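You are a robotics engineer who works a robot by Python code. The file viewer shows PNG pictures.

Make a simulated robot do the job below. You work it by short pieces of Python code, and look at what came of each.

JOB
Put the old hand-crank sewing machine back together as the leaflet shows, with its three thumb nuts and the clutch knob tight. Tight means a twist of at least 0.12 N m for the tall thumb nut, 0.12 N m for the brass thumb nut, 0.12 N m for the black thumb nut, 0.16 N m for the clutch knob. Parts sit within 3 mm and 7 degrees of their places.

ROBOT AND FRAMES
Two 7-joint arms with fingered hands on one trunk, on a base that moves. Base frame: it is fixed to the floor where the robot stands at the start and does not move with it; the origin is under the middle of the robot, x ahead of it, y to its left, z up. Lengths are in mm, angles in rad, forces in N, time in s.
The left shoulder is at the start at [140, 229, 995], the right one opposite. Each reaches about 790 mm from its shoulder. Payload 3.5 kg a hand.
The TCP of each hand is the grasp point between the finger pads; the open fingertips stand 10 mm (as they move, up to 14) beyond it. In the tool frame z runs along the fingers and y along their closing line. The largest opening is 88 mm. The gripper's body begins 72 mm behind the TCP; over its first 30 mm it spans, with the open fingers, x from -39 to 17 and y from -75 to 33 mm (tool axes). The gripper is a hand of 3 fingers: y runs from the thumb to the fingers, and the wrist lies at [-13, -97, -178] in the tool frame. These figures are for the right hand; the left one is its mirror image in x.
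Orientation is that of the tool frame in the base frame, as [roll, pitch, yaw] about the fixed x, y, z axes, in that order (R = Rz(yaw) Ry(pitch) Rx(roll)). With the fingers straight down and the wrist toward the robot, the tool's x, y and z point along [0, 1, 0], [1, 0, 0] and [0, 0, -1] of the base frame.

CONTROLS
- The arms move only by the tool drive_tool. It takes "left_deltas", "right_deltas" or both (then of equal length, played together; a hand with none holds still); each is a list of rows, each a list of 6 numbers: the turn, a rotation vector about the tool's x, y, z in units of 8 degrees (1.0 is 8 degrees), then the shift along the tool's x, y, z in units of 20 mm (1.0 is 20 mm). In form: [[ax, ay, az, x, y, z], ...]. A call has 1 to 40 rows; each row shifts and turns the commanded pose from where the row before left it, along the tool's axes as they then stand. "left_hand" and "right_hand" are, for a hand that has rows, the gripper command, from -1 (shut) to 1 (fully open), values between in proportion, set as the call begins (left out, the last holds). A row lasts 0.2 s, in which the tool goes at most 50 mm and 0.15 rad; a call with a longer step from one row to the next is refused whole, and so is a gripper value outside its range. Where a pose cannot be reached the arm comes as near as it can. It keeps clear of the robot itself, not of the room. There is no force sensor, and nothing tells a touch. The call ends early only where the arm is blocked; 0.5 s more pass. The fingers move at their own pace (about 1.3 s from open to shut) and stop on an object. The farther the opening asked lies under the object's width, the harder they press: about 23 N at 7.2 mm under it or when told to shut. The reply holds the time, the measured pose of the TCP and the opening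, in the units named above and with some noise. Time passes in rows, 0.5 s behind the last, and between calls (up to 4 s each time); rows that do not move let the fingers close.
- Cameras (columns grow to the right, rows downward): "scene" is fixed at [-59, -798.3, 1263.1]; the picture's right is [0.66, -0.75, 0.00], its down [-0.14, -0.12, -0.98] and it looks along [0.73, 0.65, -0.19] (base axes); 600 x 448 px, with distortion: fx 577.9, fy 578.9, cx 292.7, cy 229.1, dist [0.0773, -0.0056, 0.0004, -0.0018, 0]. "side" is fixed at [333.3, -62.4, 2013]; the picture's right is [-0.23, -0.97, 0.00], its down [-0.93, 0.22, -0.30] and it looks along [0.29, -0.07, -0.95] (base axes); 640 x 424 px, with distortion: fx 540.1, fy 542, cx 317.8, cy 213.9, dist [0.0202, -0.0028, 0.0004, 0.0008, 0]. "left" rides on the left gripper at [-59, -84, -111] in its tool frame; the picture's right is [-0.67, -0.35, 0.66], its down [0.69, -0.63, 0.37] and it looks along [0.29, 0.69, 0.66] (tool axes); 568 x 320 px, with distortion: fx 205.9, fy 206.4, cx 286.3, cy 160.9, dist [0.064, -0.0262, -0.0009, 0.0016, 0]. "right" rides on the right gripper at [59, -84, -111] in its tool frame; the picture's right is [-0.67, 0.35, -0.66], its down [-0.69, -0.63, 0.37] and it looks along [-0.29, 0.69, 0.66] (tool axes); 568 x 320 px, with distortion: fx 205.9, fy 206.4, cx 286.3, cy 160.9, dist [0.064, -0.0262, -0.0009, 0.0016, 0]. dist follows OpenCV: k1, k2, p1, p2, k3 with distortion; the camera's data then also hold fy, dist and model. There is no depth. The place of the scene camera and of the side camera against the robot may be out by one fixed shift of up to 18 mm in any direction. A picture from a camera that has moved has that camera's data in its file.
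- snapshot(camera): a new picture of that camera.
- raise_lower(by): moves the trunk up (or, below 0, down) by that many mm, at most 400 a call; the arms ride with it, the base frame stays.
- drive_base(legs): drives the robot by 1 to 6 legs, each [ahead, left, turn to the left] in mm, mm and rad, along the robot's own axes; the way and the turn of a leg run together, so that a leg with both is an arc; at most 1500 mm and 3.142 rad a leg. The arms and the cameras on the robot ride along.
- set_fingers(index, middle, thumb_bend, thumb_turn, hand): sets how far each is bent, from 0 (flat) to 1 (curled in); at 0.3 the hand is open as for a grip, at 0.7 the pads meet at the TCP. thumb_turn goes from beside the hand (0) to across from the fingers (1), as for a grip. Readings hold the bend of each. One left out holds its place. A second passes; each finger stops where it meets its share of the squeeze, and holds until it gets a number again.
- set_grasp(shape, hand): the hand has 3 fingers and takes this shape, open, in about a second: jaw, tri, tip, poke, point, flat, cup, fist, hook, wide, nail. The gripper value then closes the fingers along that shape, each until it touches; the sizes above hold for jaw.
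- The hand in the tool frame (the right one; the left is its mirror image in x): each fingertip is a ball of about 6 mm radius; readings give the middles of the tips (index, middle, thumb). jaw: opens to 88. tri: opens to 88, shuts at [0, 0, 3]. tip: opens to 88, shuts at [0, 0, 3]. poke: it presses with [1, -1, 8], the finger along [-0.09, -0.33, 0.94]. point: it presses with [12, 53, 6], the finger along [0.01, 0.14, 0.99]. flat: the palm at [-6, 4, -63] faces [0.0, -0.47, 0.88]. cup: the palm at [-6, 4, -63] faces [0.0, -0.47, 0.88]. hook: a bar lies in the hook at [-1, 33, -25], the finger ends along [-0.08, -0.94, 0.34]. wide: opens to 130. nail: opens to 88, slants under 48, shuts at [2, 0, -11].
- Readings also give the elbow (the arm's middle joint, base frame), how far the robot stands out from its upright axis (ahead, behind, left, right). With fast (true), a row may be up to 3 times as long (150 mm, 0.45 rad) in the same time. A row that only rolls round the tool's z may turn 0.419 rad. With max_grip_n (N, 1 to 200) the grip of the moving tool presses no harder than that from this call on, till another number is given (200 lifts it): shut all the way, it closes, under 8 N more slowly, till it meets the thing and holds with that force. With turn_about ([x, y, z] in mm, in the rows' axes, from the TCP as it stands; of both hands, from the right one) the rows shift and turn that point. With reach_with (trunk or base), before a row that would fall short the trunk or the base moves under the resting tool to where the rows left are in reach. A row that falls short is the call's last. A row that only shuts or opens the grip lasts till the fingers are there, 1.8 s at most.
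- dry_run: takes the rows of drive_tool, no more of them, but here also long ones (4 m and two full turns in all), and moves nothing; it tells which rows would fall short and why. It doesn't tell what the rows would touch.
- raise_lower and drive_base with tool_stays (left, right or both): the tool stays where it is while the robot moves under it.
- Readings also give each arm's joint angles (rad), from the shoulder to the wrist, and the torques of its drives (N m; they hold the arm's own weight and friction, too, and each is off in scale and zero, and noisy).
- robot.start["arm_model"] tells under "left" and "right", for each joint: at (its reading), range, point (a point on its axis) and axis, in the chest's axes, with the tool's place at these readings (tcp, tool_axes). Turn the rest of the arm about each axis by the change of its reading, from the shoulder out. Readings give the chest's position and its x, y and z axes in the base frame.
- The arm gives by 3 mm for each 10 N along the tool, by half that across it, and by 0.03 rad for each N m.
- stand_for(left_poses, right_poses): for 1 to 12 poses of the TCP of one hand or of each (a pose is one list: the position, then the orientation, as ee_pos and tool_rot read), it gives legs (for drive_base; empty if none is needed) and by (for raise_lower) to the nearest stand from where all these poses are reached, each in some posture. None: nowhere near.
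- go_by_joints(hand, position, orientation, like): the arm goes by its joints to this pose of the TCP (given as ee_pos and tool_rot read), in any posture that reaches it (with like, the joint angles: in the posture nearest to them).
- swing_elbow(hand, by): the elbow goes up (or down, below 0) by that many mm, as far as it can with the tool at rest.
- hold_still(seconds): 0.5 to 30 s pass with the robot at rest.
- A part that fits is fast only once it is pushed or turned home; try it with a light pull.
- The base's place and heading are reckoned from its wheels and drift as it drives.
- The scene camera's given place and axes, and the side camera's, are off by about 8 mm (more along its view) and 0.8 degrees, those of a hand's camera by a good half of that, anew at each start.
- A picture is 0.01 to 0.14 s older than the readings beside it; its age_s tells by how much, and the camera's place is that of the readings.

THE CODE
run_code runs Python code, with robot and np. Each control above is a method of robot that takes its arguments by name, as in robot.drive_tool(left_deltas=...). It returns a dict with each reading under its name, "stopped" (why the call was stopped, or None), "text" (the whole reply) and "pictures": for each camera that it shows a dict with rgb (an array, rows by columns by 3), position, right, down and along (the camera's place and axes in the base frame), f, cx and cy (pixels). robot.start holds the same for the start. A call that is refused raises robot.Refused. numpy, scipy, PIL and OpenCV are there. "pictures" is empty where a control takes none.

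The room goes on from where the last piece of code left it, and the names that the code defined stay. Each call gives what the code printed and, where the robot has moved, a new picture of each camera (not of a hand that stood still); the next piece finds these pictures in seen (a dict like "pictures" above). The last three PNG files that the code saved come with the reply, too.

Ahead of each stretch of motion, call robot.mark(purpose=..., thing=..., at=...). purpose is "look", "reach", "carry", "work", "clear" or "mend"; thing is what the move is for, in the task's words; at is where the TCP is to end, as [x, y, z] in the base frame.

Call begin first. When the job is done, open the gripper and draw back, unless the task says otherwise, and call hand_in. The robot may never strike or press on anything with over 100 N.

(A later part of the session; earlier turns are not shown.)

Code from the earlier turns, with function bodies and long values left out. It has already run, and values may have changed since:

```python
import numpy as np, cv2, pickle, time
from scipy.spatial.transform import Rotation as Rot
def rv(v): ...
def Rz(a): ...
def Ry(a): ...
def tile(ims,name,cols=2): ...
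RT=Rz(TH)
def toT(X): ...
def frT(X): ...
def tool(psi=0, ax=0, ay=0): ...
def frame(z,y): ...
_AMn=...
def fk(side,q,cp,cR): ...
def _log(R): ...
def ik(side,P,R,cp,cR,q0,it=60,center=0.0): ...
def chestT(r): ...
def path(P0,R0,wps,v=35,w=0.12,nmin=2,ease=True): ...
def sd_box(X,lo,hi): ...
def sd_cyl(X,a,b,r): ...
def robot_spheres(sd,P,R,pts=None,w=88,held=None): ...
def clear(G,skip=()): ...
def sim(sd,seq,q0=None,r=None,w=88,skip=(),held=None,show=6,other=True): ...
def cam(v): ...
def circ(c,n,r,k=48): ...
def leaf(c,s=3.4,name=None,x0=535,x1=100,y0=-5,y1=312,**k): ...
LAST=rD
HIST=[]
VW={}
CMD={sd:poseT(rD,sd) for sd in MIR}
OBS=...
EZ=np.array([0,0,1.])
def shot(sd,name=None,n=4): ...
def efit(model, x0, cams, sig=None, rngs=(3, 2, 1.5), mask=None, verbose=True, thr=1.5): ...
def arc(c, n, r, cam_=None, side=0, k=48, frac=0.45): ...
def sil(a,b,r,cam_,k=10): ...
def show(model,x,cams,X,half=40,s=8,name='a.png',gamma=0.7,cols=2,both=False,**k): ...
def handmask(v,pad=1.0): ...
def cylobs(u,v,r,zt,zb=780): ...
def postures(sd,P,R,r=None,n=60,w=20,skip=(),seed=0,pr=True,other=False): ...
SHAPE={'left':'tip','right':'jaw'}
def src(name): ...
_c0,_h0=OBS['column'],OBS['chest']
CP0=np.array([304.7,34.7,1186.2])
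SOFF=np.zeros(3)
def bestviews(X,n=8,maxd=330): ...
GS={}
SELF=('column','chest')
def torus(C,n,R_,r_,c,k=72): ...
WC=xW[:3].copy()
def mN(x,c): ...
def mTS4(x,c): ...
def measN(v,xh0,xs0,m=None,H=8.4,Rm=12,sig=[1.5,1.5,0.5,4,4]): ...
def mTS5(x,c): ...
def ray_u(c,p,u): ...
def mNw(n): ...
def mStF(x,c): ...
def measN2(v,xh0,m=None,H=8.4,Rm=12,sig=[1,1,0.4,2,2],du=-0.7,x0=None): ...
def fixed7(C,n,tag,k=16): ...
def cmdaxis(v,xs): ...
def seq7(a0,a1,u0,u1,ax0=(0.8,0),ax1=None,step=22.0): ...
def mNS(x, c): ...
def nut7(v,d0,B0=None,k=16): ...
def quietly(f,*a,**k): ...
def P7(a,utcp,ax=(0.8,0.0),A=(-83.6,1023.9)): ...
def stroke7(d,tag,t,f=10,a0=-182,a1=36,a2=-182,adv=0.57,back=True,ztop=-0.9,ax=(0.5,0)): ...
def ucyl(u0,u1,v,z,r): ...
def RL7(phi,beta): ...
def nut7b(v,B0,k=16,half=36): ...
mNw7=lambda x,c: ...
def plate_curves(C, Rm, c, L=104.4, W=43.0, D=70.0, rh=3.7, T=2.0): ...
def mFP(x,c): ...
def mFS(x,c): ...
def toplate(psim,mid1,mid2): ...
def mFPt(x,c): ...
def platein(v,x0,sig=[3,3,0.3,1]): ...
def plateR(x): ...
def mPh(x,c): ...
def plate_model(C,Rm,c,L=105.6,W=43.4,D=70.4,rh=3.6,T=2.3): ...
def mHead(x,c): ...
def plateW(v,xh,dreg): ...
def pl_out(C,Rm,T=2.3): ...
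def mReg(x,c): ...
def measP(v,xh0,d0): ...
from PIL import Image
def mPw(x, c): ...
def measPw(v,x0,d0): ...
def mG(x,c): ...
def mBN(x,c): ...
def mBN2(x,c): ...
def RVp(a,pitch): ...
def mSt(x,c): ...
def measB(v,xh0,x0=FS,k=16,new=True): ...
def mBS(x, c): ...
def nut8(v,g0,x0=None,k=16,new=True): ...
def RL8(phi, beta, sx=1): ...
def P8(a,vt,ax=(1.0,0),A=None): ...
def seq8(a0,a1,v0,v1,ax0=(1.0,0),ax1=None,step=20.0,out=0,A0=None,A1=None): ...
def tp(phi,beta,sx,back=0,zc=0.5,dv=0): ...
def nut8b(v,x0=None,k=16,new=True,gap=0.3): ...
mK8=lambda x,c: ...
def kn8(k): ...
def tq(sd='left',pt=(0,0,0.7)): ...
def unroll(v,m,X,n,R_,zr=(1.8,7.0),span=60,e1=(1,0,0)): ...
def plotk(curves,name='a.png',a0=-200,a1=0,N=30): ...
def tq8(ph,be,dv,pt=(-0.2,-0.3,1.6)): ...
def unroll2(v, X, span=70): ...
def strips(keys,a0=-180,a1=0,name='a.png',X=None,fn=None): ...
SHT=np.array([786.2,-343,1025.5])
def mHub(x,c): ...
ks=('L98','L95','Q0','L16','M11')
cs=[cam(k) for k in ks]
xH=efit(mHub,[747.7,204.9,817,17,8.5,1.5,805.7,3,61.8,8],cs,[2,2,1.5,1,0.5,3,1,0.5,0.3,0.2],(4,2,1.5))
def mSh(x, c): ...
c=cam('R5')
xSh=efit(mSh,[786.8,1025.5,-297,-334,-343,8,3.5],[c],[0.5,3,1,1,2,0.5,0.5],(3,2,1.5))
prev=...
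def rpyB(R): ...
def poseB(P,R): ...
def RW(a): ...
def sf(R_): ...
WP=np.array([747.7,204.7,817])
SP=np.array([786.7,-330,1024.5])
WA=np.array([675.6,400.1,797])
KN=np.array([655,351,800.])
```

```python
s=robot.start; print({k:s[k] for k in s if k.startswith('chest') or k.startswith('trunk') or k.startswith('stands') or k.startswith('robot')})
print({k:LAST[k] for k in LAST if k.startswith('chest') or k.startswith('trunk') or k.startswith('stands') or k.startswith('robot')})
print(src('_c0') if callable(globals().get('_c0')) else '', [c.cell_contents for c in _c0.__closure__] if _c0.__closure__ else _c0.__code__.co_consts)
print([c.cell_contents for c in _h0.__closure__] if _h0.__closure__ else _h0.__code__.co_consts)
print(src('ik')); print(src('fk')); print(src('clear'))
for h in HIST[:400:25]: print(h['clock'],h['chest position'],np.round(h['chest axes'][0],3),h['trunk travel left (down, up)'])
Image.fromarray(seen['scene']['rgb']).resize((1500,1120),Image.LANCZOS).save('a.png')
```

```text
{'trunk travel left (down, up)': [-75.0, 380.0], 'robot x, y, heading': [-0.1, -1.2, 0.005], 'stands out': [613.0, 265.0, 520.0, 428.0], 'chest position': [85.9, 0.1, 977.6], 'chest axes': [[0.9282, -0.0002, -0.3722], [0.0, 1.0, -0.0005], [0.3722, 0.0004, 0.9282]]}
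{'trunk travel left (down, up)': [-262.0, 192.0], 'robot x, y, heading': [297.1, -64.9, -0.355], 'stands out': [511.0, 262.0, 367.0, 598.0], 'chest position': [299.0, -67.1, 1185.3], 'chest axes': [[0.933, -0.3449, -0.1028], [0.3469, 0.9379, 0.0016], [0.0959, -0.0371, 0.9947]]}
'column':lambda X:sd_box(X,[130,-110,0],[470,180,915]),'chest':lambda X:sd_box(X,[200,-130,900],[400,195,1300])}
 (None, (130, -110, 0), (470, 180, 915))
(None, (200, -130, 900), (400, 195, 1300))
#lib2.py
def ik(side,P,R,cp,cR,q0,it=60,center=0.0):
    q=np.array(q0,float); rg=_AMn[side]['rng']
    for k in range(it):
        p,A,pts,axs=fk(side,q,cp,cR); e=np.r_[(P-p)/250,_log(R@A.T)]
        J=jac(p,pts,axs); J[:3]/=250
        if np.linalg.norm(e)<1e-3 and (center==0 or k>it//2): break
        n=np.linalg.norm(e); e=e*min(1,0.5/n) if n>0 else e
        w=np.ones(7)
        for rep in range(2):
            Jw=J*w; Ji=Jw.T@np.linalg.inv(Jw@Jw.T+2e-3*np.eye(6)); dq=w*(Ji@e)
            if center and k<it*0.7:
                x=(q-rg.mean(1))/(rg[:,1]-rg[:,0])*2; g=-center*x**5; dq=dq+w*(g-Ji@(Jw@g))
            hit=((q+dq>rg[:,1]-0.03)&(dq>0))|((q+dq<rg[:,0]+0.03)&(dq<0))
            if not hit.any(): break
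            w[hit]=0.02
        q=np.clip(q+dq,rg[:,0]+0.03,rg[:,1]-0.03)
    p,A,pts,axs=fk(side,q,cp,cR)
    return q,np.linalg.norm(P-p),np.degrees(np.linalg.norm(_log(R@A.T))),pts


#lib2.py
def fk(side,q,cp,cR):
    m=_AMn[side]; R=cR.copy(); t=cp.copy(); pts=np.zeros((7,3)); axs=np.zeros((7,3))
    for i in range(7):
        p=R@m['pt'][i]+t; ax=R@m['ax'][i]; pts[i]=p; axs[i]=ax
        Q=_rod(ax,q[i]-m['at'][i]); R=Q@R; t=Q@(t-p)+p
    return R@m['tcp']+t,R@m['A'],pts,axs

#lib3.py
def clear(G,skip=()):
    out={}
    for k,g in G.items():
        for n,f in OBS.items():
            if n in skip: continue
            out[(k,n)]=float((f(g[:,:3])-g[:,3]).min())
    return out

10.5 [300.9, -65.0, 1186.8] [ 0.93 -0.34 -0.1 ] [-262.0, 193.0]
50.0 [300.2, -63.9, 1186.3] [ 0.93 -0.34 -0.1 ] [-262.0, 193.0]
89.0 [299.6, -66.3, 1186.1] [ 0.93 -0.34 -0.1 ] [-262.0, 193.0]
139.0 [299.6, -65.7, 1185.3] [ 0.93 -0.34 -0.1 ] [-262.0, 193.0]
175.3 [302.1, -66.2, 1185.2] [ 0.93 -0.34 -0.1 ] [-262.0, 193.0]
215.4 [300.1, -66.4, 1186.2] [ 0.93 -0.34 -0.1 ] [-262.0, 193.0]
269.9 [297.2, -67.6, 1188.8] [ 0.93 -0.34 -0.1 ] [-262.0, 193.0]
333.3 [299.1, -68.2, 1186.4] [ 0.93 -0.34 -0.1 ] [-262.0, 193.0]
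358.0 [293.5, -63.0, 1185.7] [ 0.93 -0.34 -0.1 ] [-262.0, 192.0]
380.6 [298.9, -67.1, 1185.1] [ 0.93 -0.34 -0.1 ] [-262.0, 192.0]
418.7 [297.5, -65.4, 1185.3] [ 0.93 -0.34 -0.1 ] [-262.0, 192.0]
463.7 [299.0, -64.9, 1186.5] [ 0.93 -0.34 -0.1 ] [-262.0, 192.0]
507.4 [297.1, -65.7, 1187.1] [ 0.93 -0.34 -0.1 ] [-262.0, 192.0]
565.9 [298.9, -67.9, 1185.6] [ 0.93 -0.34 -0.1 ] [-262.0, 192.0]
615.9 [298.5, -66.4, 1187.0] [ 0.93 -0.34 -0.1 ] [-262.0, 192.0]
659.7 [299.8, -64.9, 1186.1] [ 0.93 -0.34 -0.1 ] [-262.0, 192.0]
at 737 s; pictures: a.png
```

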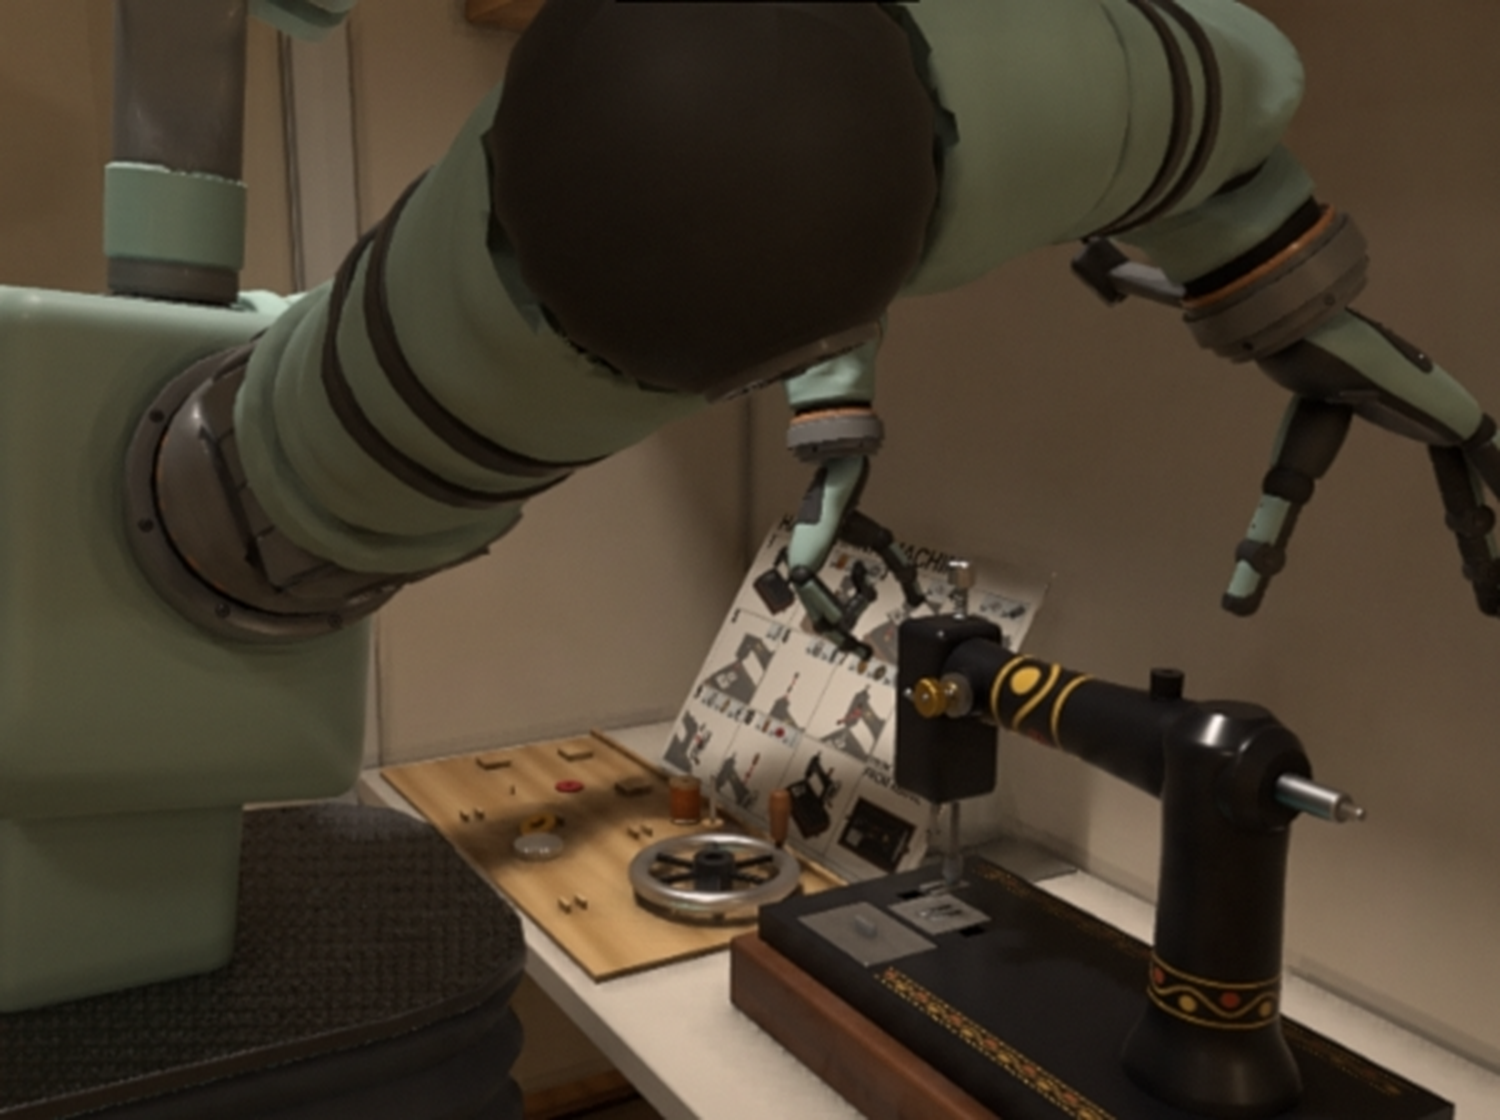

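```python
import warnings; warnings.filterwarnings('ignore')
cpN,cRN=chestT(LAST); B0=np.array([302.,35.,0])
def chestM(du,dv,dz,yaw=0):
    Rb=Rz(-1.35+yaw); cp=B0+[du,dv,0]+Rb@np.array([2.5-0.4*dz,0,1186+dz]); return cp,Rb@Ry(5.85-0.0768*dz),Rb
print(cpN.round(1),chestM(0,0,0)[0].round(1),np.degrees(_log(cRN@chestM(0,0,0)[1].T)).round(2))
def setbody(cp,cR,B,Rb):
    OBS['chest']=lambda X:sd_box((X-cp)@cR,[-105,-162,-286],[95,162,114]); OBS['column']=lambda X:sd_box((X-B)@Rb,[-172,-145,0],[168,145,cp[2]-271])
def stand(du,dv,dz,yaw=0):
    cp,cR,Rb=chestM(du,dv,dz,yaw); r=dict(LAST); r['chest position']=frT(cp); r['chest axes']=(RT@cR).T; setbody(cp,cR,B0+[du,dv,0],Rb); return r
def tonow(P,R,st):
    cp,cR,_=chestM(*st); c0,R0=chestT(LAST); M=R0@cR.T; return c0+M@(np.array(P,float)-cp),M@R
def ok(poses,st,sd='right'):
    d=robot.stand_for(**{sd+'_poses':[poseB(*tonow(P,R,st)) for P,R in poses]}); return d['text'].startswith('legs: []') and 'by: 0' in d['text']
for dz in (0,-100):
  for du in (0,60):
    for dv in (-80,0,60,120,180):
        st=(du,dv,dz)
        f=lambda L:''.join('X' if x else '.' for x in L)
        print(st,'wheel',f([ok([(WP,tool(p))],st) for p in (0,30,90)]),'washer',f([ok([(WA,tool(p))],st) for p in (0,30,60,90)]),'knob',f([ok([(KN,tool(p))],st) for p in (0,30,60,90)]),'place',f([ok([(SP-[0,10,0],RW(a)),(SP-[0,55,0],RW(a))],st) for a in range(-180,180,30)]))
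```

```text
[ 304.6   33.9 1185.3] [ 304.5   34.9 1186. ] [0.09 0.05 0.05]
(0, -80, 0) wheel ... washer .... knob .... place ....X.......
(0, 0, 0) wheel ... washer .... knob .... place ............
(0, 60, 0) wheel .X. washer .... knob .... place ............
(0, 120, 0) wheel XX. washer .... knob .... place ............
(0, 180, 0) wheel XXX washer .... knob XXXX place ............
(60, -80, 0) wheel ... washer .... knob .... place ..XXXXX.....
(60, 0, 0) wheel .X. washer .... knob .... place ............
(60, 60, 0) wheel XX. washer .... knob .... place ............
(60, 120, 0) wheel XXX washer .... knob .XXX place ............
(60, 180, 0) wheel XXX washer .XX. knob XXXX place ............
(0, -80, -100) wheel ... washer .... knob .... place ..XXXXX.....
(0, 0, -100) wheel XX. washer .... knob .... place ...XX.......
(0, 60, -100) wheel XX. washer .... knob ..X. place ............
(0, 120, -100) wheel XX. washer .XX. knob .XXX place ............
(0, 180, -100) wheel XXX washer XXXX knob XXXX place ............
(60, -80, -100) wheel ... washer .... knob .... place XXXXXXXX....
(60, 0, -100) wheel XXX washer .... knob .... place ..XXXX......
(60, 60, -100) wheel XXX washer .... knob ..XX place ............
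(60, 120, -100) wheel XXX washer ..XX knob ..XX place ............
(60, 180, -100) wheel XXX washer ..XX knob .XXX place ............
at 737 s; pictures: scene, side
```

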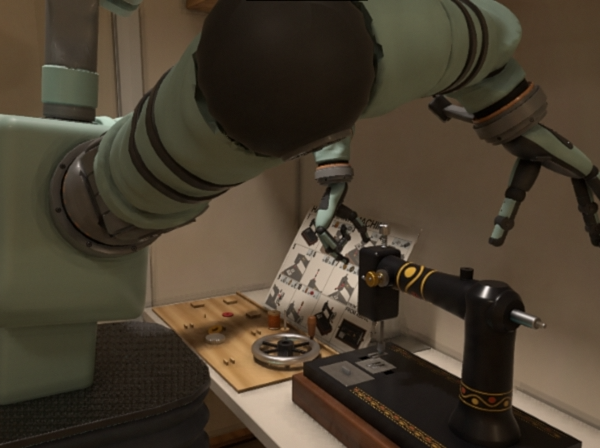

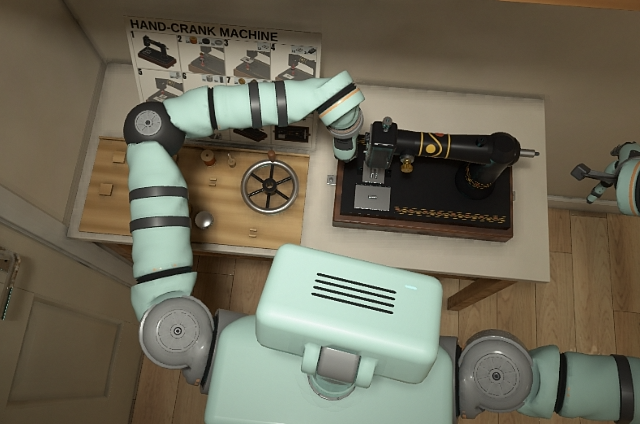

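```python
OBS['shaft']=lambda X:np.minimum(sd_cyl(X,[786.7,-295,1024.5],[786.7,-334,1024.5],8),sd_cyl(X,[786.7,-330,1024.5],[786.7,-343.4,1024.5],3.5))
OBS['boss']=cylobs(786.7,-220.4,9,1066,1030)
def RWp(a,pitch): return rv(np.array([-1.,0,0])*np.radians(pitch))@RW(a)     # pitch 90: fingers down
print([round(float(np.degrees(np.arctan2(*RWp(a,90)[[1,0],1]))),1) for a in (-90,-60,-30,0)],RWp(-30,90)[:,2].round(2))
print(_AMn['right']['rng'].round(2).T); print(SHAPE)
st=(60,-20,-100); r=stand(*st); sk=tuple(SELF)+('wheel','shaft')
for nm,P,R in (('pick30',WP,tool(30)),('pick90',WP,tool(90)),('place-15',SP,RW(-15)),('place-60',SP,RW(-60))):
    print(nm); o=postures('right',P,R,r=r,skip=sk,w=40,pr=False,n=40)
    for q,lim,clr,k,e in o:
        if clr>5 and lim>0.05: print('   ',q.round(2),e.round(),round(lim,2),round(clr),k)
r=stand(0,0,0)
```

```text
[-0.0, -30.0, -60.0, -90.0] [ 0.  0. -1.]
[[-1.15 -0.4  -2.57  0.03 -2.86 -2.86 -3.  ]
 [ 2.97  2.57  2.57  2.51  2.86  2.86  3.  ]]
{'left': 'tip', 'right': 'jaw'}
pick30
    [ 2.13  0.06 -1.8   1.68 -2.47  1.17 -1.62] [ 725.  -88. 1153.] 0.39 11 ('fore', 'head')
pick90
    [ 2.4   0.03 -2.23  1.55 -2.22 -0.18 -1.74] [ 694.  -67. 1213.] 0.34 6 ('fore', 'head')
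place-15
    [ 2.43  0.63  2.38  1.78 -1.15 -2.29  0.77] [ 696. -278. 1278.] 0.19 115 ('fore', 'pillar')
    [ 0.57  0.84  0.6   1.77 -2.52  2.8  -2.35] [ 559. -449.  908.] 0.07 53 ('elbow', 'table')
    [ 0.41  1.07  0.46  1.76 -1.9   2.23 -2.02] [ 515. -492.  950.] 0.63 110 ('elbow', 'table')
    [ 0.28  1.29  0.36  1.75 -1.55  1.91 -1.97] [ 485. -517. 1002.] 0.76 153 ('wrist', 'pillar')
    [ 0.08  1.59  0.26  1.74 -1.12  1.6  -2.06] [ 464. -529. 1084.] 0.77 153 ('wrist', 'pillar')
    [ 2.56  2.   -2.51  1.77 -0.83  1.42 -2.28] [ 467. -514. 1165.] 0.06 153 ('wrist', 'pillar')
    [-0.59  1.88  0.65  1.7  -0.72  1.42 -2.29] [ 467. -514. 1166.] 0.57 153 ('wrist', 'pillar')
    [2.26 0.48 2.22 1.79 0.06 2.8  1.75] [ 728. -246. 1232.] 0.06 82 ('fore', 'pillar')
    [2.39 0.6  2.35 1.78 0.3  2.38 2.16] [ 704. -270. 1269.] 0.22 109 ('fore', 'pillar')
place-60
    [ 0.41  0.66  0.76  1.94  2.48 -2.08  2.03] [ 516. -420.  856.] 0.39 28 ('elbow', 'table')
    [-0.12  1.29  0.5   1.91  2.72 -1.15  1.25] [ 415. -521. 1006.] 0.15 159 ('wrist', 'pillar')
    [ 1.54  2.08 -1.73  1.97 -2.69 -0.96  0.34] [ 435. -510. 1182.] 0.17 159 ('wrist', 'pillar')
    [ 0.96  2.09 -1.22  1.96 -2.51 -0.99  0.23] [ 446. -503. 1202.] 0.36 159 ('wrist', 'pillar')
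    [ 2.38  0.73  2.43  1.94 -0.68 -2.47  0.14] [ 695. -306. 1267.] 0.14 110 ('fore', 'pillar')
    [-0.04  1.2   0.51  1.92 -1.19  1.24 -2.47] [ 421. -514.  980.] 0.53 159 ('wrist', 'pillar')
    [ 1.27  2.08 -1.49  1.97  0.02  0.97  2.92] [ 440. -507. 1192.] 0.08 159 ('wrist', 'pillar')
    [ 0.55  2.13 -0.87  1.95  0.24  1.04  2.73] [ 457. -494. 1220.] 0.27 159 ('wrist', 'pillar')
at 737 s; pictures: none, as the robot has not moved
```

```python
shot('scene','C29'); shot('side','S10')
Image.fromarray(np.hstack([cv2.resize(VW['C29']['f32'].astype(np.uint8),(900,672),interpolation=cv2.INTER_CUBIC),cv2.resize(VW['S10']['f32'].astype(np.uint8),(1014,672),interpolation=cv2.INTER_CUBIC)])).save('a.png')
print(bestviews([940,200,900],12,500)); print(bestviews([940,400,850],12,500))
print(bestviews([747,205,805],12,400))
print(bestviews([787,-320,1024],12,400))
```

```text
[(242, 'LA', -30, 47), (297, 'L16', -12, -2), (299, 'L15', -13, 0), (359, 'M16', 13, -2), (361, 'M17', 13, -2), (361, 'M17b', 13, -2), (390, 'M22', -1, 0), (392, 'M19', -1, 0), (392, 'M20', -1, 0), (392, 'M21', -1, 0), (393, 'M25', -1, 1), (393, 'M26', -1, 3)]
[(220, 'P2', 1, 15), (222, 'P1', 2, 15), (225, 'P3', 1, 19), (233, 'P0', 1, 23), (249, 'LB', -16, 39), (340, 'L3', 0, 21), (360, 'L92', -17, 10), (360, 'L93', -17, 10), (364, 'L91', -17, 14), (428, 'L23', 18, 7)]
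[(140, 'L16', -31, 36), (145, 'L98', -86, 86), (149, 'L15', -32, 39), (173, 'L95', -125, 86), (179, 'M11', 31, 34), (179, 'M12', 32, 34), (179, 'M13', 32, 34), (181, 'M10', 32, 35), (193, 'M9', 31, 41), (209, 'Q3', -100, 28), (211, 'Q2', -100, 28), (216, 'Q1', -100, 31)]
[(277, 'R4', -3, 60), (277, 'R5', -3, 61), (278, 'R3', -4, 60), (323, 'N13', -61, 17), (328, 'N14', -57, 22), (330, 'N12', -62, 16), (330, 'N12b', -62, 16), (346, 'N11', -63, 13), (358, 'N10', -65, 9), (358, 'N9', -65, 9), (366, 'N8', -64, 11), (376, 'T4', -77, 28)]
at 737 s; pictures: a.png
```

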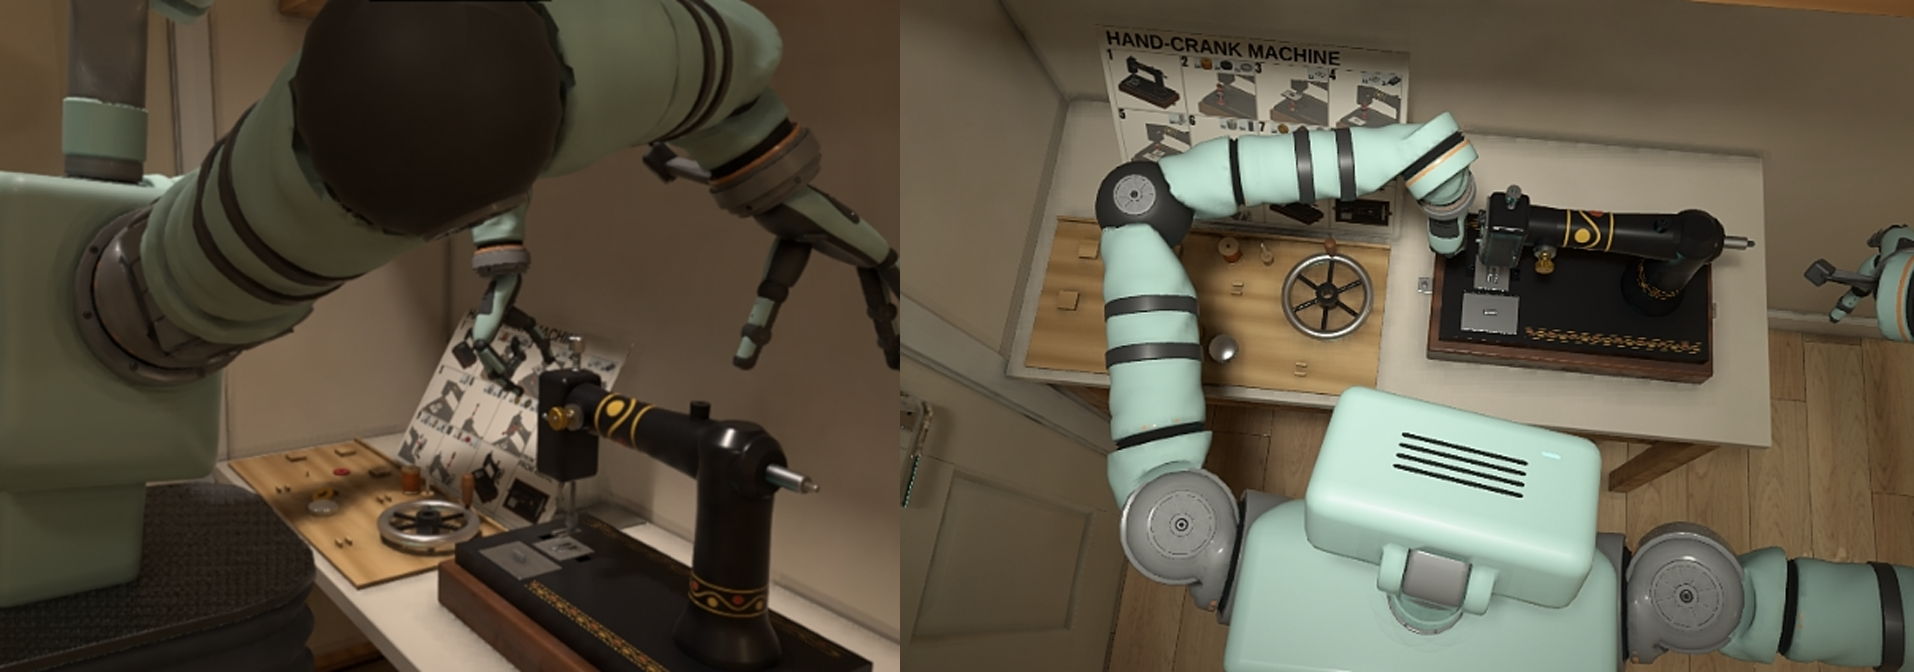

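```python
a=leaf('LA',s=4.2,x0=535,x1=100,y0=-5,y1=120,auto=True); b=leaf('LB',s=4.2,x0=535,x1=100,y0=-5,y1=120,auto=True); c=leaf('P0',s=4.2,x0=535,x1=100,y0=-5,y1=120,auto=True)
tile([a,b,c],'a.png',1)
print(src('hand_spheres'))
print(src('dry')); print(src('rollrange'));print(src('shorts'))
```

```text
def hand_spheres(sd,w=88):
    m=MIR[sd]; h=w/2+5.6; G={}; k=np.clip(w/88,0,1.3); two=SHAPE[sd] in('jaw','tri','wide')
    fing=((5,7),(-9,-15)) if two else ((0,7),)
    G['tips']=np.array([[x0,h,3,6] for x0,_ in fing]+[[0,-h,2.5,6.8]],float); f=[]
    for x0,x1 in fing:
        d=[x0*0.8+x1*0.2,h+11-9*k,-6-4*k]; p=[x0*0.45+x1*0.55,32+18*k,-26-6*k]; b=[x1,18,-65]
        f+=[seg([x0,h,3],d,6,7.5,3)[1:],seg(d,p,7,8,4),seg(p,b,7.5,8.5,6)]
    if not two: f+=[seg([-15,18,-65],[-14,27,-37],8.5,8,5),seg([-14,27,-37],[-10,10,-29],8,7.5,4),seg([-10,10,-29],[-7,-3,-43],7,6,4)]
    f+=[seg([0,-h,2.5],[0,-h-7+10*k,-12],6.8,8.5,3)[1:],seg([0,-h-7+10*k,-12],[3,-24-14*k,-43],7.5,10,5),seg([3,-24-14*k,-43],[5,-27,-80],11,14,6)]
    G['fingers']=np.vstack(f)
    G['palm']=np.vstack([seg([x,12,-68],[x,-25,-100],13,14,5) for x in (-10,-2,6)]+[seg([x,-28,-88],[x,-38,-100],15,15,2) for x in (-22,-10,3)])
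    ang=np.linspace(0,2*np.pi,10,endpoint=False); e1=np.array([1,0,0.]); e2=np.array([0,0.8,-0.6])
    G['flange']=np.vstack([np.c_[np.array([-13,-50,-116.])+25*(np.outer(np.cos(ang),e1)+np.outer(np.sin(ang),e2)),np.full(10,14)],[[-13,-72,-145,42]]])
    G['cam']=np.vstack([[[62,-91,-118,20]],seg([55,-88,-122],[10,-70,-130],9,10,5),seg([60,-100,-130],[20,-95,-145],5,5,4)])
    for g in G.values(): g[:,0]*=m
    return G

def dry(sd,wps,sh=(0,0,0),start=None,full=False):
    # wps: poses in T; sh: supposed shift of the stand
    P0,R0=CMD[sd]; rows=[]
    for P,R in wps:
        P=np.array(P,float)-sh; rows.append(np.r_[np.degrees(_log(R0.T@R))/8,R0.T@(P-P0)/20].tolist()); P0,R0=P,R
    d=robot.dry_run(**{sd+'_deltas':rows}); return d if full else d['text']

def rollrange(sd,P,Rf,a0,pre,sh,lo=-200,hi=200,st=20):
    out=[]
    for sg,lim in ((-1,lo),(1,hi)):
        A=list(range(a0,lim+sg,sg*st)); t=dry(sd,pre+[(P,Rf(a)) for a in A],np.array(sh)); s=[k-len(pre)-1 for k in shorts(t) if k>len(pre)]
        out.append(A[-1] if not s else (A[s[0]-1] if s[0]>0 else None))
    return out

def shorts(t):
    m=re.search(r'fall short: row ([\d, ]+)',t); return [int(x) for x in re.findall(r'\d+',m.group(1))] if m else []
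at 737 s; pictures: a.png
```

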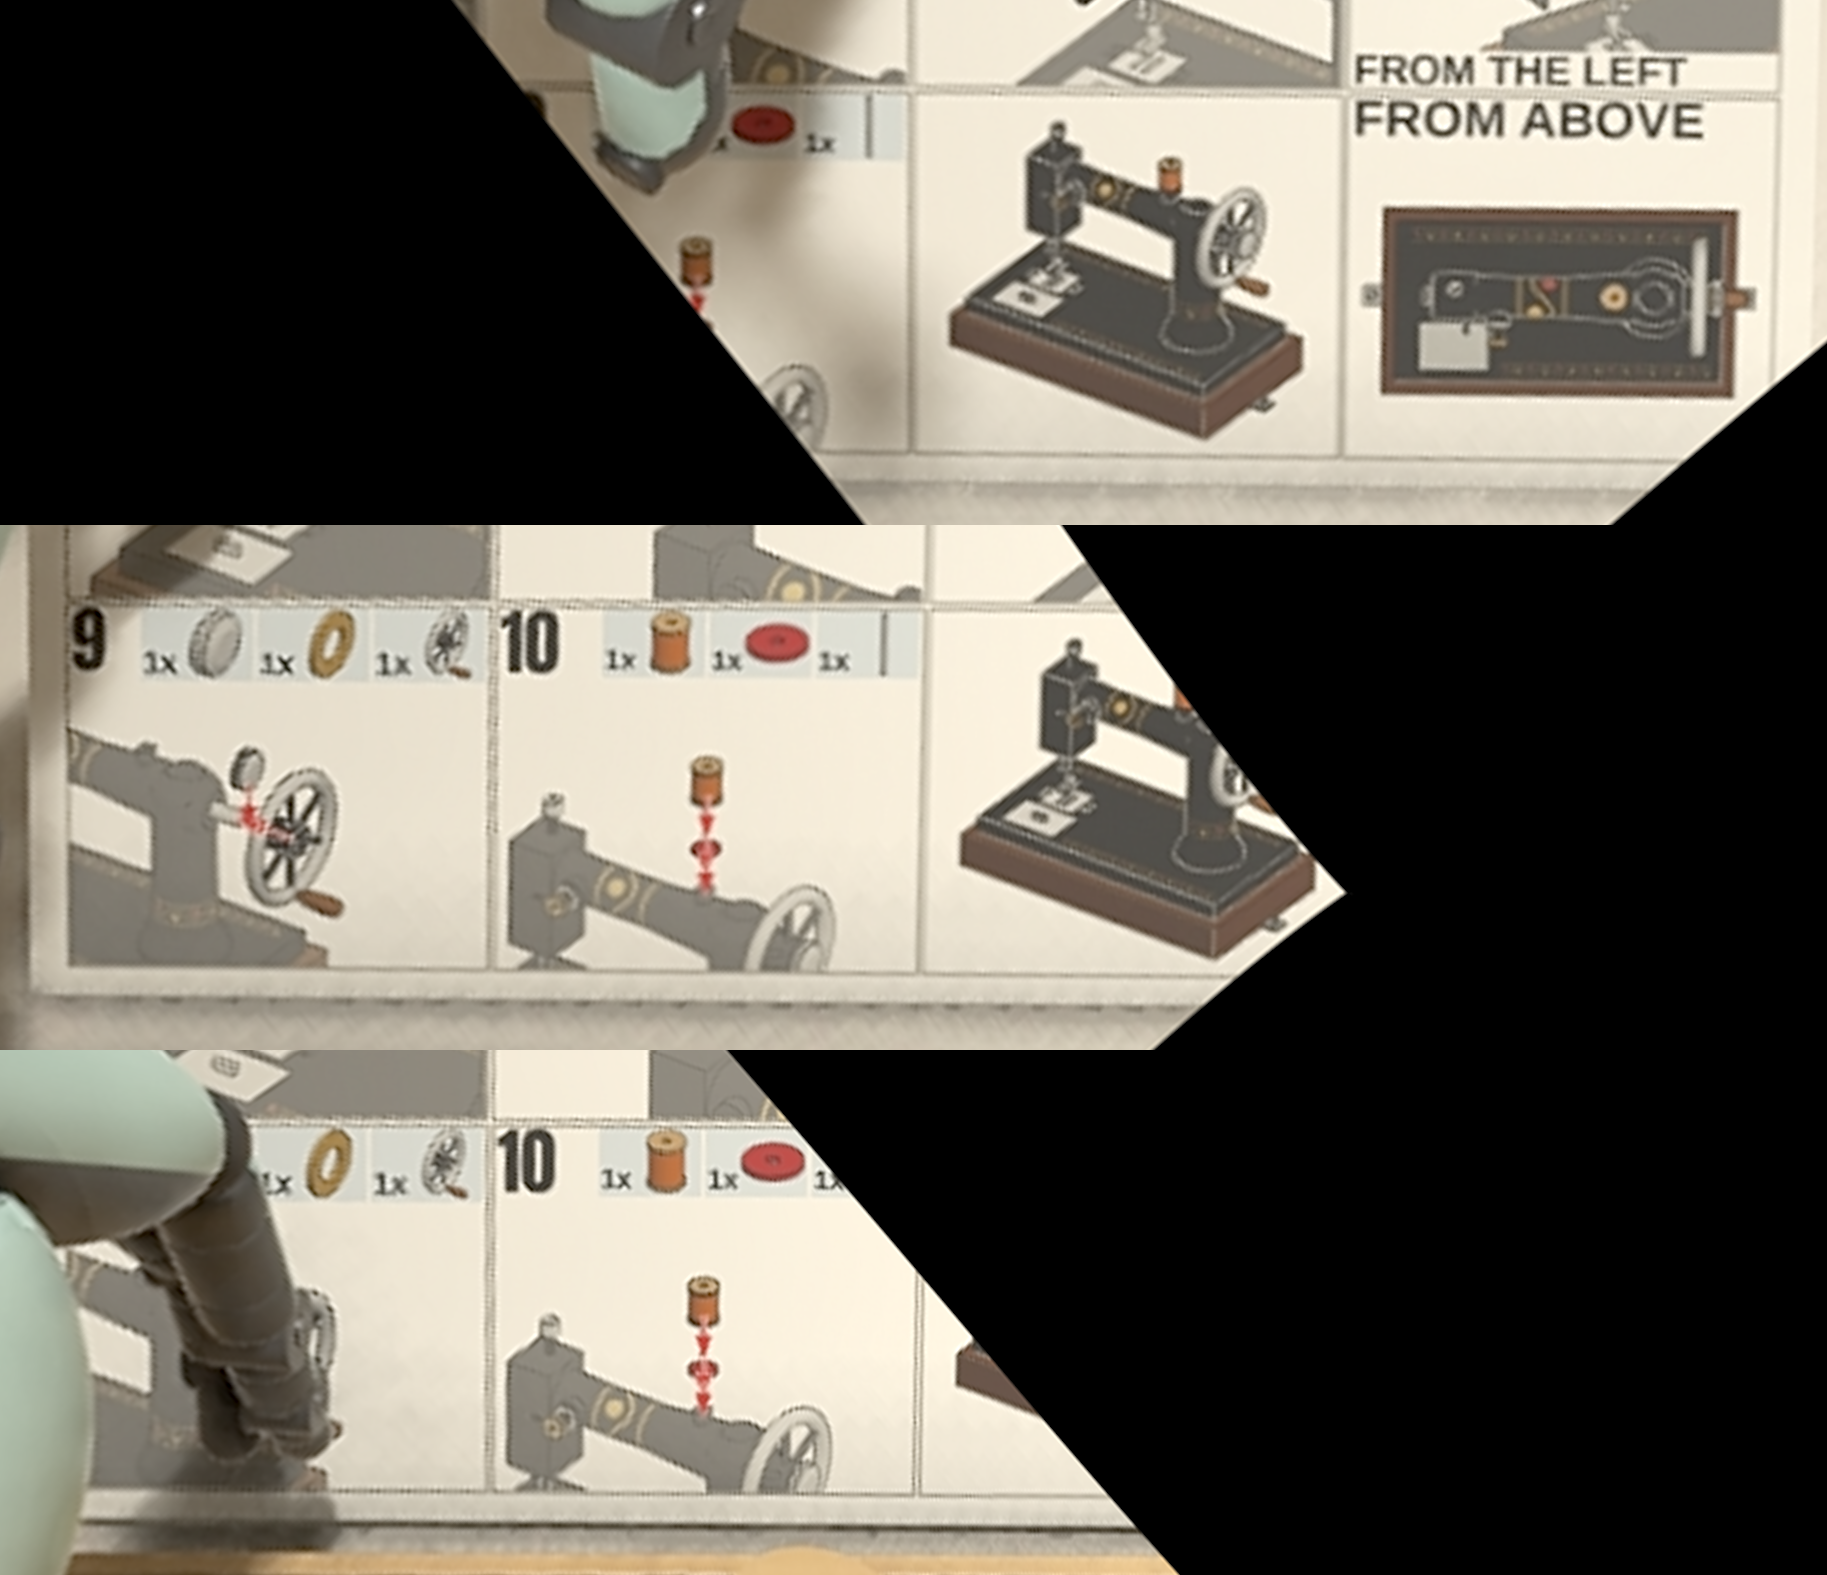

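```python
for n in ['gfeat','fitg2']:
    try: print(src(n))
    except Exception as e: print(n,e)
print(GS.keys(), GS['left'].round(3))
so=np.array([h['stands out'] for h in HIST if 'stands out' in h]); print(so.min(0), robot.start['stands out'])
Qr=np.array([h['right_joint angles'] for h in HIST]); idx=[0]+[i for i in range(1,len(Qr)) if np.abs(Qr[i]-Qr[i-1]).max()>0.1]; print(idx); print(Qr[idx].round(2))
print([k for k in robot.start.keys()])
print({k:v for k,v in robot.start.items() if k not in('pictures','arm_model','text')})
```

```text
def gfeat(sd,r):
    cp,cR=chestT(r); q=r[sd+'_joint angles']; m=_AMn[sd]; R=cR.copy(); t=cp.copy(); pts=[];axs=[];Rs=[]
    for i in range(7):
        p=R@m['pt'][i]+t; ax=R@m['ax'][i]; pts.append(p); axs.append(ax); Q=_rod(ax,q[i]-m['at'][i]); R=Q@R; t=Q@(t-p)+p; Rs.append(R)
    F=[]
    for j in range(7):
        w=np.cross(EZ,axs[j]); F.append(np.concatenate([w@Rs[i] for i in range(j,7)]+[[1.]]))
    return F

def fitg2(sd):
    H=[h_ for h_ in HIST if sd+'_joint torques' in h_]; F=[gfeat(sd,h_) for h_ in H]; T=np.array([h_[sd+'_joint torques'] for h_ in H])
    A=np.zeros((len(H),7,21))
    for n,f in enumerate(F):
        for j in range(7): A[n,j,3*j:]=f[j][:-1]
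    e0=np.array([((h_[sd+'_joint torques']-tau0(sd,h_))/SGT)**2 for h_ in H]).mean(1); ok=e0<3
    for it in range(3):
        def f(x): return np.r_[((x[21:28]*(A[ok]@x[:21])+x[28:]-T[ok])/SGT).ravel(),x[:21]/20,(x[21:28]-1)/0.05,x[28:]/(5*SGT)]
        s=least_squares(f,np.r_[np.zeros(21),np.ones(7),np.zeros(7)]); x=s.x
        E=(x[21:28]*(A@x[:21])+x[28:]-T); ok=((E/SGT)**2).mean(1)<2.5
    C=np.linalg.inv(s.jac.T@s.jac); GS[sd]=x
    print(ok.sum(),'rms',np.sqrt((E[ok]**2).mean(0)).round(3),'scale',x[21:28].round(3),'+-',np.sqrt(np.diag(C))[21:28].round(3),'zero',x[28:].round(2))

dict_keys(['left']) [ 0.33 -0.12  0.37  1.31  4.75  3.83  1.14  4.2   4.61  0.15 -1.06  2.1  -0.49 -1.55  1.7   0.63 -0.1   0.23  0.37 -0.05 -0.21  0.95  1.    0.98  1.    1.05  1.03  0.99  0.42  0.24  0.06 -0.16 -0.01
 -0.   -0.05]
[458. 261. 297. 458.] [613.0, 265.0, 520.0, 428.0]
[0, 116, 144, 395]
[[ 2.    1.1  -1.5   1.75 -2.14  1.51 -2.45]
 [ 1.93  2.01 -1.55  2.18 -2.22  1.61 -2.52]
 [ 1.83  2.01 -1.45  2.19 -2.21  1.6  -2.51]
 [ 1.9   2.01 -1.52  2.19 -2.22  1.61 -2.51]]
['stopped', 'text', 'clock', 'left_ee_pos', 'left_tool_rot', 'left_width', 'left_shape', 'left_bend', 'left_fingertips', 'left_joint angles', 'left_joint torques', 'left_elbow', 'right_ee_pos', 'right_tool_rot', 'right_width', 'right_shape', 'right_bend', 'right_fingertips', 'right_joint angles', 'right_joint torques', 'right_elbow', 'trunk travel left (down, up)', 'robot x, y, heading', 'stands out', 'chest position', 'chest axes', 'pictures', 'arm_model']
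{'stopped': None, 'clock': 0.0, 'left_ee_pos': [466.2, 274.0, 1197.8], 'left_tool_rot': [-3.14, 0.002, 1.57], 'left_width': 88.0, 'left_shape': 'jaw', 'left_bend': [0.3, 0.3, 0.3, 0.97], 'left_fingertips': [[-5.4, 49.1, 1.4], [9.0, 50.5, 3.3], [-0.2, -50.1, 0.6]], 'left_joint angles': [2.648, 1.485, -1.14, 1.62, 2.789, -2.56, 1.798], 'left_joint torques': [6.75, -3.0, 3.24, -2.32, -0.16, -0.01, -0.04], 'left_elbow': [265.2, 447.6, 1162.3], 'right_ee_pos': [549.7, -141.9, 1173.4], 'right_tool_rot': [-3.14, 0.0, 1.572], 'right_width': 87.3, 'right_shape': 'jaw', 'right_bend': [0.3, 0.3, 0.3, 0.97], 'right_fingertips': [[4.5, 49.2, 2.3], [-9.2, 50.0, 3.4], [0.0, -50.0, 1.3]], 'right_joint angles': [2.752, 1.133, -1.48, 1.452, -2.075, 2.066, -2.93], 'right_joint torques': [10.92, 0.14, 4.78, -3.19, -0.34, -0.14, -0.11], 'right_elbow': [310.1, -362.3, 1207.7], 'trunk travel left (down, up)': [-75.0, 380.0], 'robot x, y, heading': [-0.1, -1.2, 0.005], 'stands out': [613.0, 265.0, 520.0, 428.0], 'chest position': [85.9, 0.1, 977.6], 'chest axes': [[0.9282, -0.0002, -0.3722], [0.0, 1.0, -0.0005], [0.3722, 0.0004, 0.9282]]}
at 737 s; pictures: none, as the robot has not moved
```

```python
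stand(0,0,0)
def atstand(sd,P,R,q,st0,st1,w=60,skip=SELF):
    # the pose after the base/trunk has moved from st0 to st1 (tool goes straight with the trunk)
    d=np.array(st1[:3],float)-np.array(st0[:3],float); r=stand(*st1); cp,cR=chestT(r)
    q1,e,ea,pts=ik(sd,np.array(P)+d,R,cp,cR,q,40); cl=clear(robot_spheres(sd,np.array(P)+d,R,pts,w),skip)
    return np.array(P)+d,q1,pts,sorted([(round(v),k) for k,v in cl.items()])[:2]
P0,R0=CMD['left']; print(P0,R0.round(2))
for P,R,nm in [((740,300,1230),tool(-30),'t-30'),((740,300,1230),tool(-60),'t-60'),((780,280,1230),tool(-30),'t-30'),((780,300,1220),tool(0),'t0'),((800,300,1220),tool(-45),'t-45'),((820,330,1220),tool(-20),'t-20')]:
    stand(0,0,0)
    s_=path(P0,R0,[(P0+[0,60,40],R0),(np.array(P,float),R)],v=40)
    q,wo,Q=sim('left',s_,w=40,skip=SELF,show=3)
    for st in [(60,120,-100),(60,-140,-100)]:
        P1,q1,pts,cl=atstand('left',P,R,q,(0,0,0),st); print('   ',nm,st,P1,'elb',pts[3].round(),'wr',pts[5].round(),cl)
stand(0,0,0);
```

```text
[ 783.81   22.93 1045.22] [[-0.18 -0.79  0.59]
 [-0.96 -0.   -0.29]
 [ 0.23 -0.62 -0.75]]
left 26 rows ikerr 0.1 q [ 1.46  1.63 -0.73  1.96 -1.78  1.62  2.97] elbow [ 473.  537. 1284.] | tips/blnut 38@0, fingers/blnut 41@0, tips/fplate 44@0
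    t-30 (60, 120, -100) [ 800.  420. 1130.] elb [ 566.  666. 1155.] wr [ 723.  480. 1308.] [(-56, ('elbow', 'wallL')), (-48, ('fore', 'wallL'))]
    t-30 (60, -140, -100) [ 800.  160. 1130.] elb [ 566.  406. 1155.] wr [ 723.  220. 1308.] [(141, ('wrist', 'shelf')), (149, ('fore', 'shelf'))]
left 22 rows ikerr 0.1 q [ 1.69  1.64 -1.07  1.79 -1.38  1.57  2.3 ] elbow [ 476.  530. 1301.] | tips/blnut 37@0, fingers/blnut 41@0, wrist/shelf 42@18
    t-60 (60, 120, -100) [ 800.  420. 1130.] elb [ 545.  661. 1195.] wr [ 762.  510. 1308.] [(-51, ('elbow', 'wallL')), (-43, ('fore', 'wallL'))]
    t-60 (60, -140, -100) [ 800.  160. 1130.] elb [ 545.  401. 1195.] wr [ 762.  250. 1308.] [(141, ('wrist', 'shelf')), (149, ('fore', 'shelf'))]
left 26 rows ikerr 0.1 q [ 1.57  1.49 -0.85  1.84 -1.86  1.63  2.97] elbow [ 513.  517. 1285.] | tips/blnut 38@0, fingers/blnut 41@0, tips/fplate 45@0
    t-30 (60, 120, -100) [ 840.  400. 1130.] elb [ 611.  646. 1150.] wr [ 763.  459. 1308.] [(-36, ('elbow', 'wallL')), (-28, ('fore', 'wallL'))]
    t-30 (60, -140, -100) [ 840.  140. 1130.] elb [ 611.  386. 1150.] wr [ 763.  199. 1308.] [(141, ('wrist', 'shelf')), (149, ('fore', 'shelf'))]
left 29 rows ikerr 0.1 q [ 2.24  1.57 -1.69  1.97 -1.95  1.49 -2.68] elbow [ 476.  506. 1351.] | tips/blnut 37@0, fingers/blnut 41@0, tips/fplate 44@0
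    t0 (60, 120, -100) [ 840.  420. 1120.] elb [ 557.  642. 1232.] wr [ 743.  433. 1298.] [(-32, ('elbow', 'wallL')), (-24, ('fore', 'wallL'))]
    t0 (60, -140, -100) [ 840.  160. 1120.] elb [ 557.  382. 1232.] wr [ 743.  173. 1298.] [(151, ('wrist', 'shelf')), (154, ('fingers', 'leaflet'))]
left 24 rows ikerr 0.1 q [ 1.68  1.51 -1.09  1.67 -1.58  1.5   2.56] elbow [ 510.  515. 1296.] | tips/blnut 38@0, fingers/blnut 41@0, tips/fplate 44@0
    t-45 (60, 120, -100) [ 860.  420. 1120.] elb [ 582.  650. 1190.] wr [ 800.  497. 1298.] [(-40, ('elbow', 'wallL')), (-32, ('fore', 'wallL'))]
    t-45 (60, -140, -100) [ 860.  160. 1120.] elb [ 582.  390. 1190.] wr [ 800.  237. 1298.] [(146, ('tips', 'leaflet')), (147, ('fingers', 'leaflet'))]
left 28 rows ikerr 0.0 q [ 1.5   1.47 -0.83  1.7  -1.98  1.65  2.96] elbow [ 517.  518. 1273.] | tips/blnut 37@0, fingers/blnut 41@0, tips/fplate 44@0
    t-20 (60, 120, -100) [ 880.  450. 1120.] elb [ 607.  650. 1144.] wr [ 793.  495. 1298.] [(-40, ('elbow', 'wallL')), (-32, ('fore', 'wallL'))]
    t-20 (60, -140, -100) [ 880.  190. 1120.] elb [ 607.  390. 1144.] wr [ 793.  235. 1298.] [(122, ('tips', 'leaflet')), (123, ('fingers', 'leaflet'))]
at 737 s; pictures: none, as the robot has not moved
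```

```python
SH0=dict(SHAPE); SHAPE['right']='tip'
PW=np.array([747.7,204.7,811.]); SA=np.array([786.7,-334,1024.5])
def lims(sd,Q):
    rg=_AMn[sd]['rng']; return np.minimum(Q-rg[:,0],rg[:,1]-Q).min(0).round(2)
def chain(sd,steps,q=None,P=None,R=None,st=(0,0,0),w=60,skip=SELF,held=None,pr=True):
    q=np.array(LAST[sd+'_joint angles']) if q is None else q
    if P is None: P,R=CMD[sd]
    for s in steps:
        if isinstance(s,tuple):
            P,q,pts,cl=atstand(sd,P,R,q,st,s,w,skip); st=s
            if pr: print('  stand',s,P.round(),q.round(2),'elb',pts[3].round(),cl)
        else:
            r=stand(*st); s_=path(P,R,[(np.array(p,float),r_) for p,r_ in s],v=30,w=0.1)
            q,wo,Q=sim(sd,s_,q0=q,r=r,w=w,skip=skip,held=held,show=4 if pr else 0,other=False); P,R=s_[-1]
            if pr: print('     lims',lims(sd,Q),'maxstep %.2f'%np.abs(np.diff(Q,axis=0)).max(),'chest %.0f'%min(clear(robot_spheres(sd,P,R,fk(sd,q,*chestT(r))[2],w))[(k,'chest')] for k in('fore','elbow','wrist')))
    return q,P,R,st
for st in [(60,60,-100),(60,120,-100),(60,120,0),(60,60,0)]:
    print(st)
    chain('right',[[((690,-330,1230),tool(-20)),((680,-100,1260),tool(0))],st,[((748,190,1120),tool(30)),(PW+[0,0,40],tool(30))]],skip=SELF+('wheel','whandle'))
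stand(0,0,0);
```

```text
(60, 60, -100)
right 13 rows ikerr 0.0 q [ 2.2   1.26 -1.24  2.13 -2.06  1.93 -2.4 ] elbow [ 519. -387. 1380.] | wrist/shelf 110@12, fore/shelf 118@12, flange/shelf 120@12, tips/pillar 145@0
     lims [0.77 0.6  1.07 0.32 0.65 0.92 0.31] maxstep 0.09 chest 162
  stand (60, 60, -100) [ 740.  -40. 1160.] [ 2.36  1.31 -1.16  2.23 -2.04  2.04 -2.37] elb [ 614. -332. 1276.] [(57, ('tips', 'nut6')), (62, ('fingers', 'nut6'))]
right 18 rows ikerr 0.0 q [ 1.88  0.37 -1.58  2.01 -2.74  1.52 -1.9 ] elbow [ 758. -114. 1116.] | fore/head -16@17, fore/nut6 -5@17, fore/fplate -3@17, elbow/marm -2@17
     lims [0.6  0.78 0.99 0.31 0.13 0.83 0.64] maxstep 0.13 chest 119
(60, 120, -100)
right 13 rows ikerr 0.0 q [ 2.2   1.26 -1.24  2.13 -2.06  1.93 -2.4 ] elbow [ 519. -387. 1380.] | wrist/shelf 110@12, fore/shelf 118@12, flange/shelf 120@12, tips/pillar 145@0
     lims [0.77 0.6  1.07 0.32 0.65 0.92 0.31] maxstep 0.09 chest 162
  stand (60, 120, -100) [ 740.   20. 1160.] [ 2.36  1.31 -1.16  2.23 -2.04  2.04 -2.37] elb [ 614. -272. 1276.] [(74, ('tips', 'nut6')), (78, ('fingers', 'nut6'))]
right 16 rows ikerr 0.0 q [ 1.82  0.57 -1.58  2.2  -2.8   1.53 -1.92] elbow [ 758. -116. 1112.] | fore/head -18@15, elbow/marm -6@15, fore/fplate -4@15, fore/nut6 -4@15
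     lims [0.61 0.97 0.98 0.28 0.06 0.84 0.61] maxstep 0.12 chest 121
(60, 120, 0)
right 13 rows ikerr 0.0 q [ 2.2   1.26 -1.24  2.13 -2.06  1.93 -2.4 ] elbow [ 519. -387. 1380.] | wrist/shelf 110@12, fore/shelf 118@12, flange/shelf 120@12, tips/pillar 145@0
     lims [0.77 0.6  1.07 0.32 0.65 0.92 0.31] maxstep 0.09 chest 162
  stand (60, 120, 0) [ 740.   20. 1260.] [ 2.2   1.26 -1.24  2.13 -2.06  1.93 -2.4 ] elb [ 579. -267. 1380.] [(58, ('wrist', 'shelf')), (66, ('fore', 'shelf'))]
right 18 rows ikerr 0.5 q [ 1.94  0.26 -2.15  1.92 -2.83  0.95 -1.22] elbow [ 708.  -24. 1258.] | fore/nut6 51@15, fore/head 54@15, tips/table 54@17, fingers/table 60@17
     lims [0.79 0.66 0.41 0.38 0.03 0.96 0.63] maxstep 0.30 chest 170
(60, 60, 0)
right 13 rows ikerr 0.0 q [ 2.2   1.26 -1.24  2.13 -2.06  1.93 -2.4 ] elbow [ 519. -387. 1380.] | wrist/shelf 110@12, fore/shelf 118@12, flange/shelf 120@12, tips/pillar 145@0
     lims [0.77 0.6  1.07 0.32 0.65 0.92 0.31] maxstep 0.09 chest 162
  stand (60, 60, 0) [ 740.  -40. 1260.] [ 2.2   1.26 -1.24  2.13 -2.06  1.93 -2.4 ] elb [ 579. -327. 1380.] [(58, ('wrist', 'shelf')), (66, ('fore', 'shelf'))]
right 19 rows ikerr 0.0 q [ 1.65  0.24 -1.81  1.76 -2.81  1.21 -1.74] elbow [ 714.  -98. 1175.] | fore/head 29@18, fore/nut6 35@18, fore/fplate 38@18, fore/topstud 45@18
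     lims [0.78 0.64 0.75 0.39 0.05 0.95 0.63] maxstep 0.12 chest 168
at 737 s; pictures: none, as the robot has not moved
```

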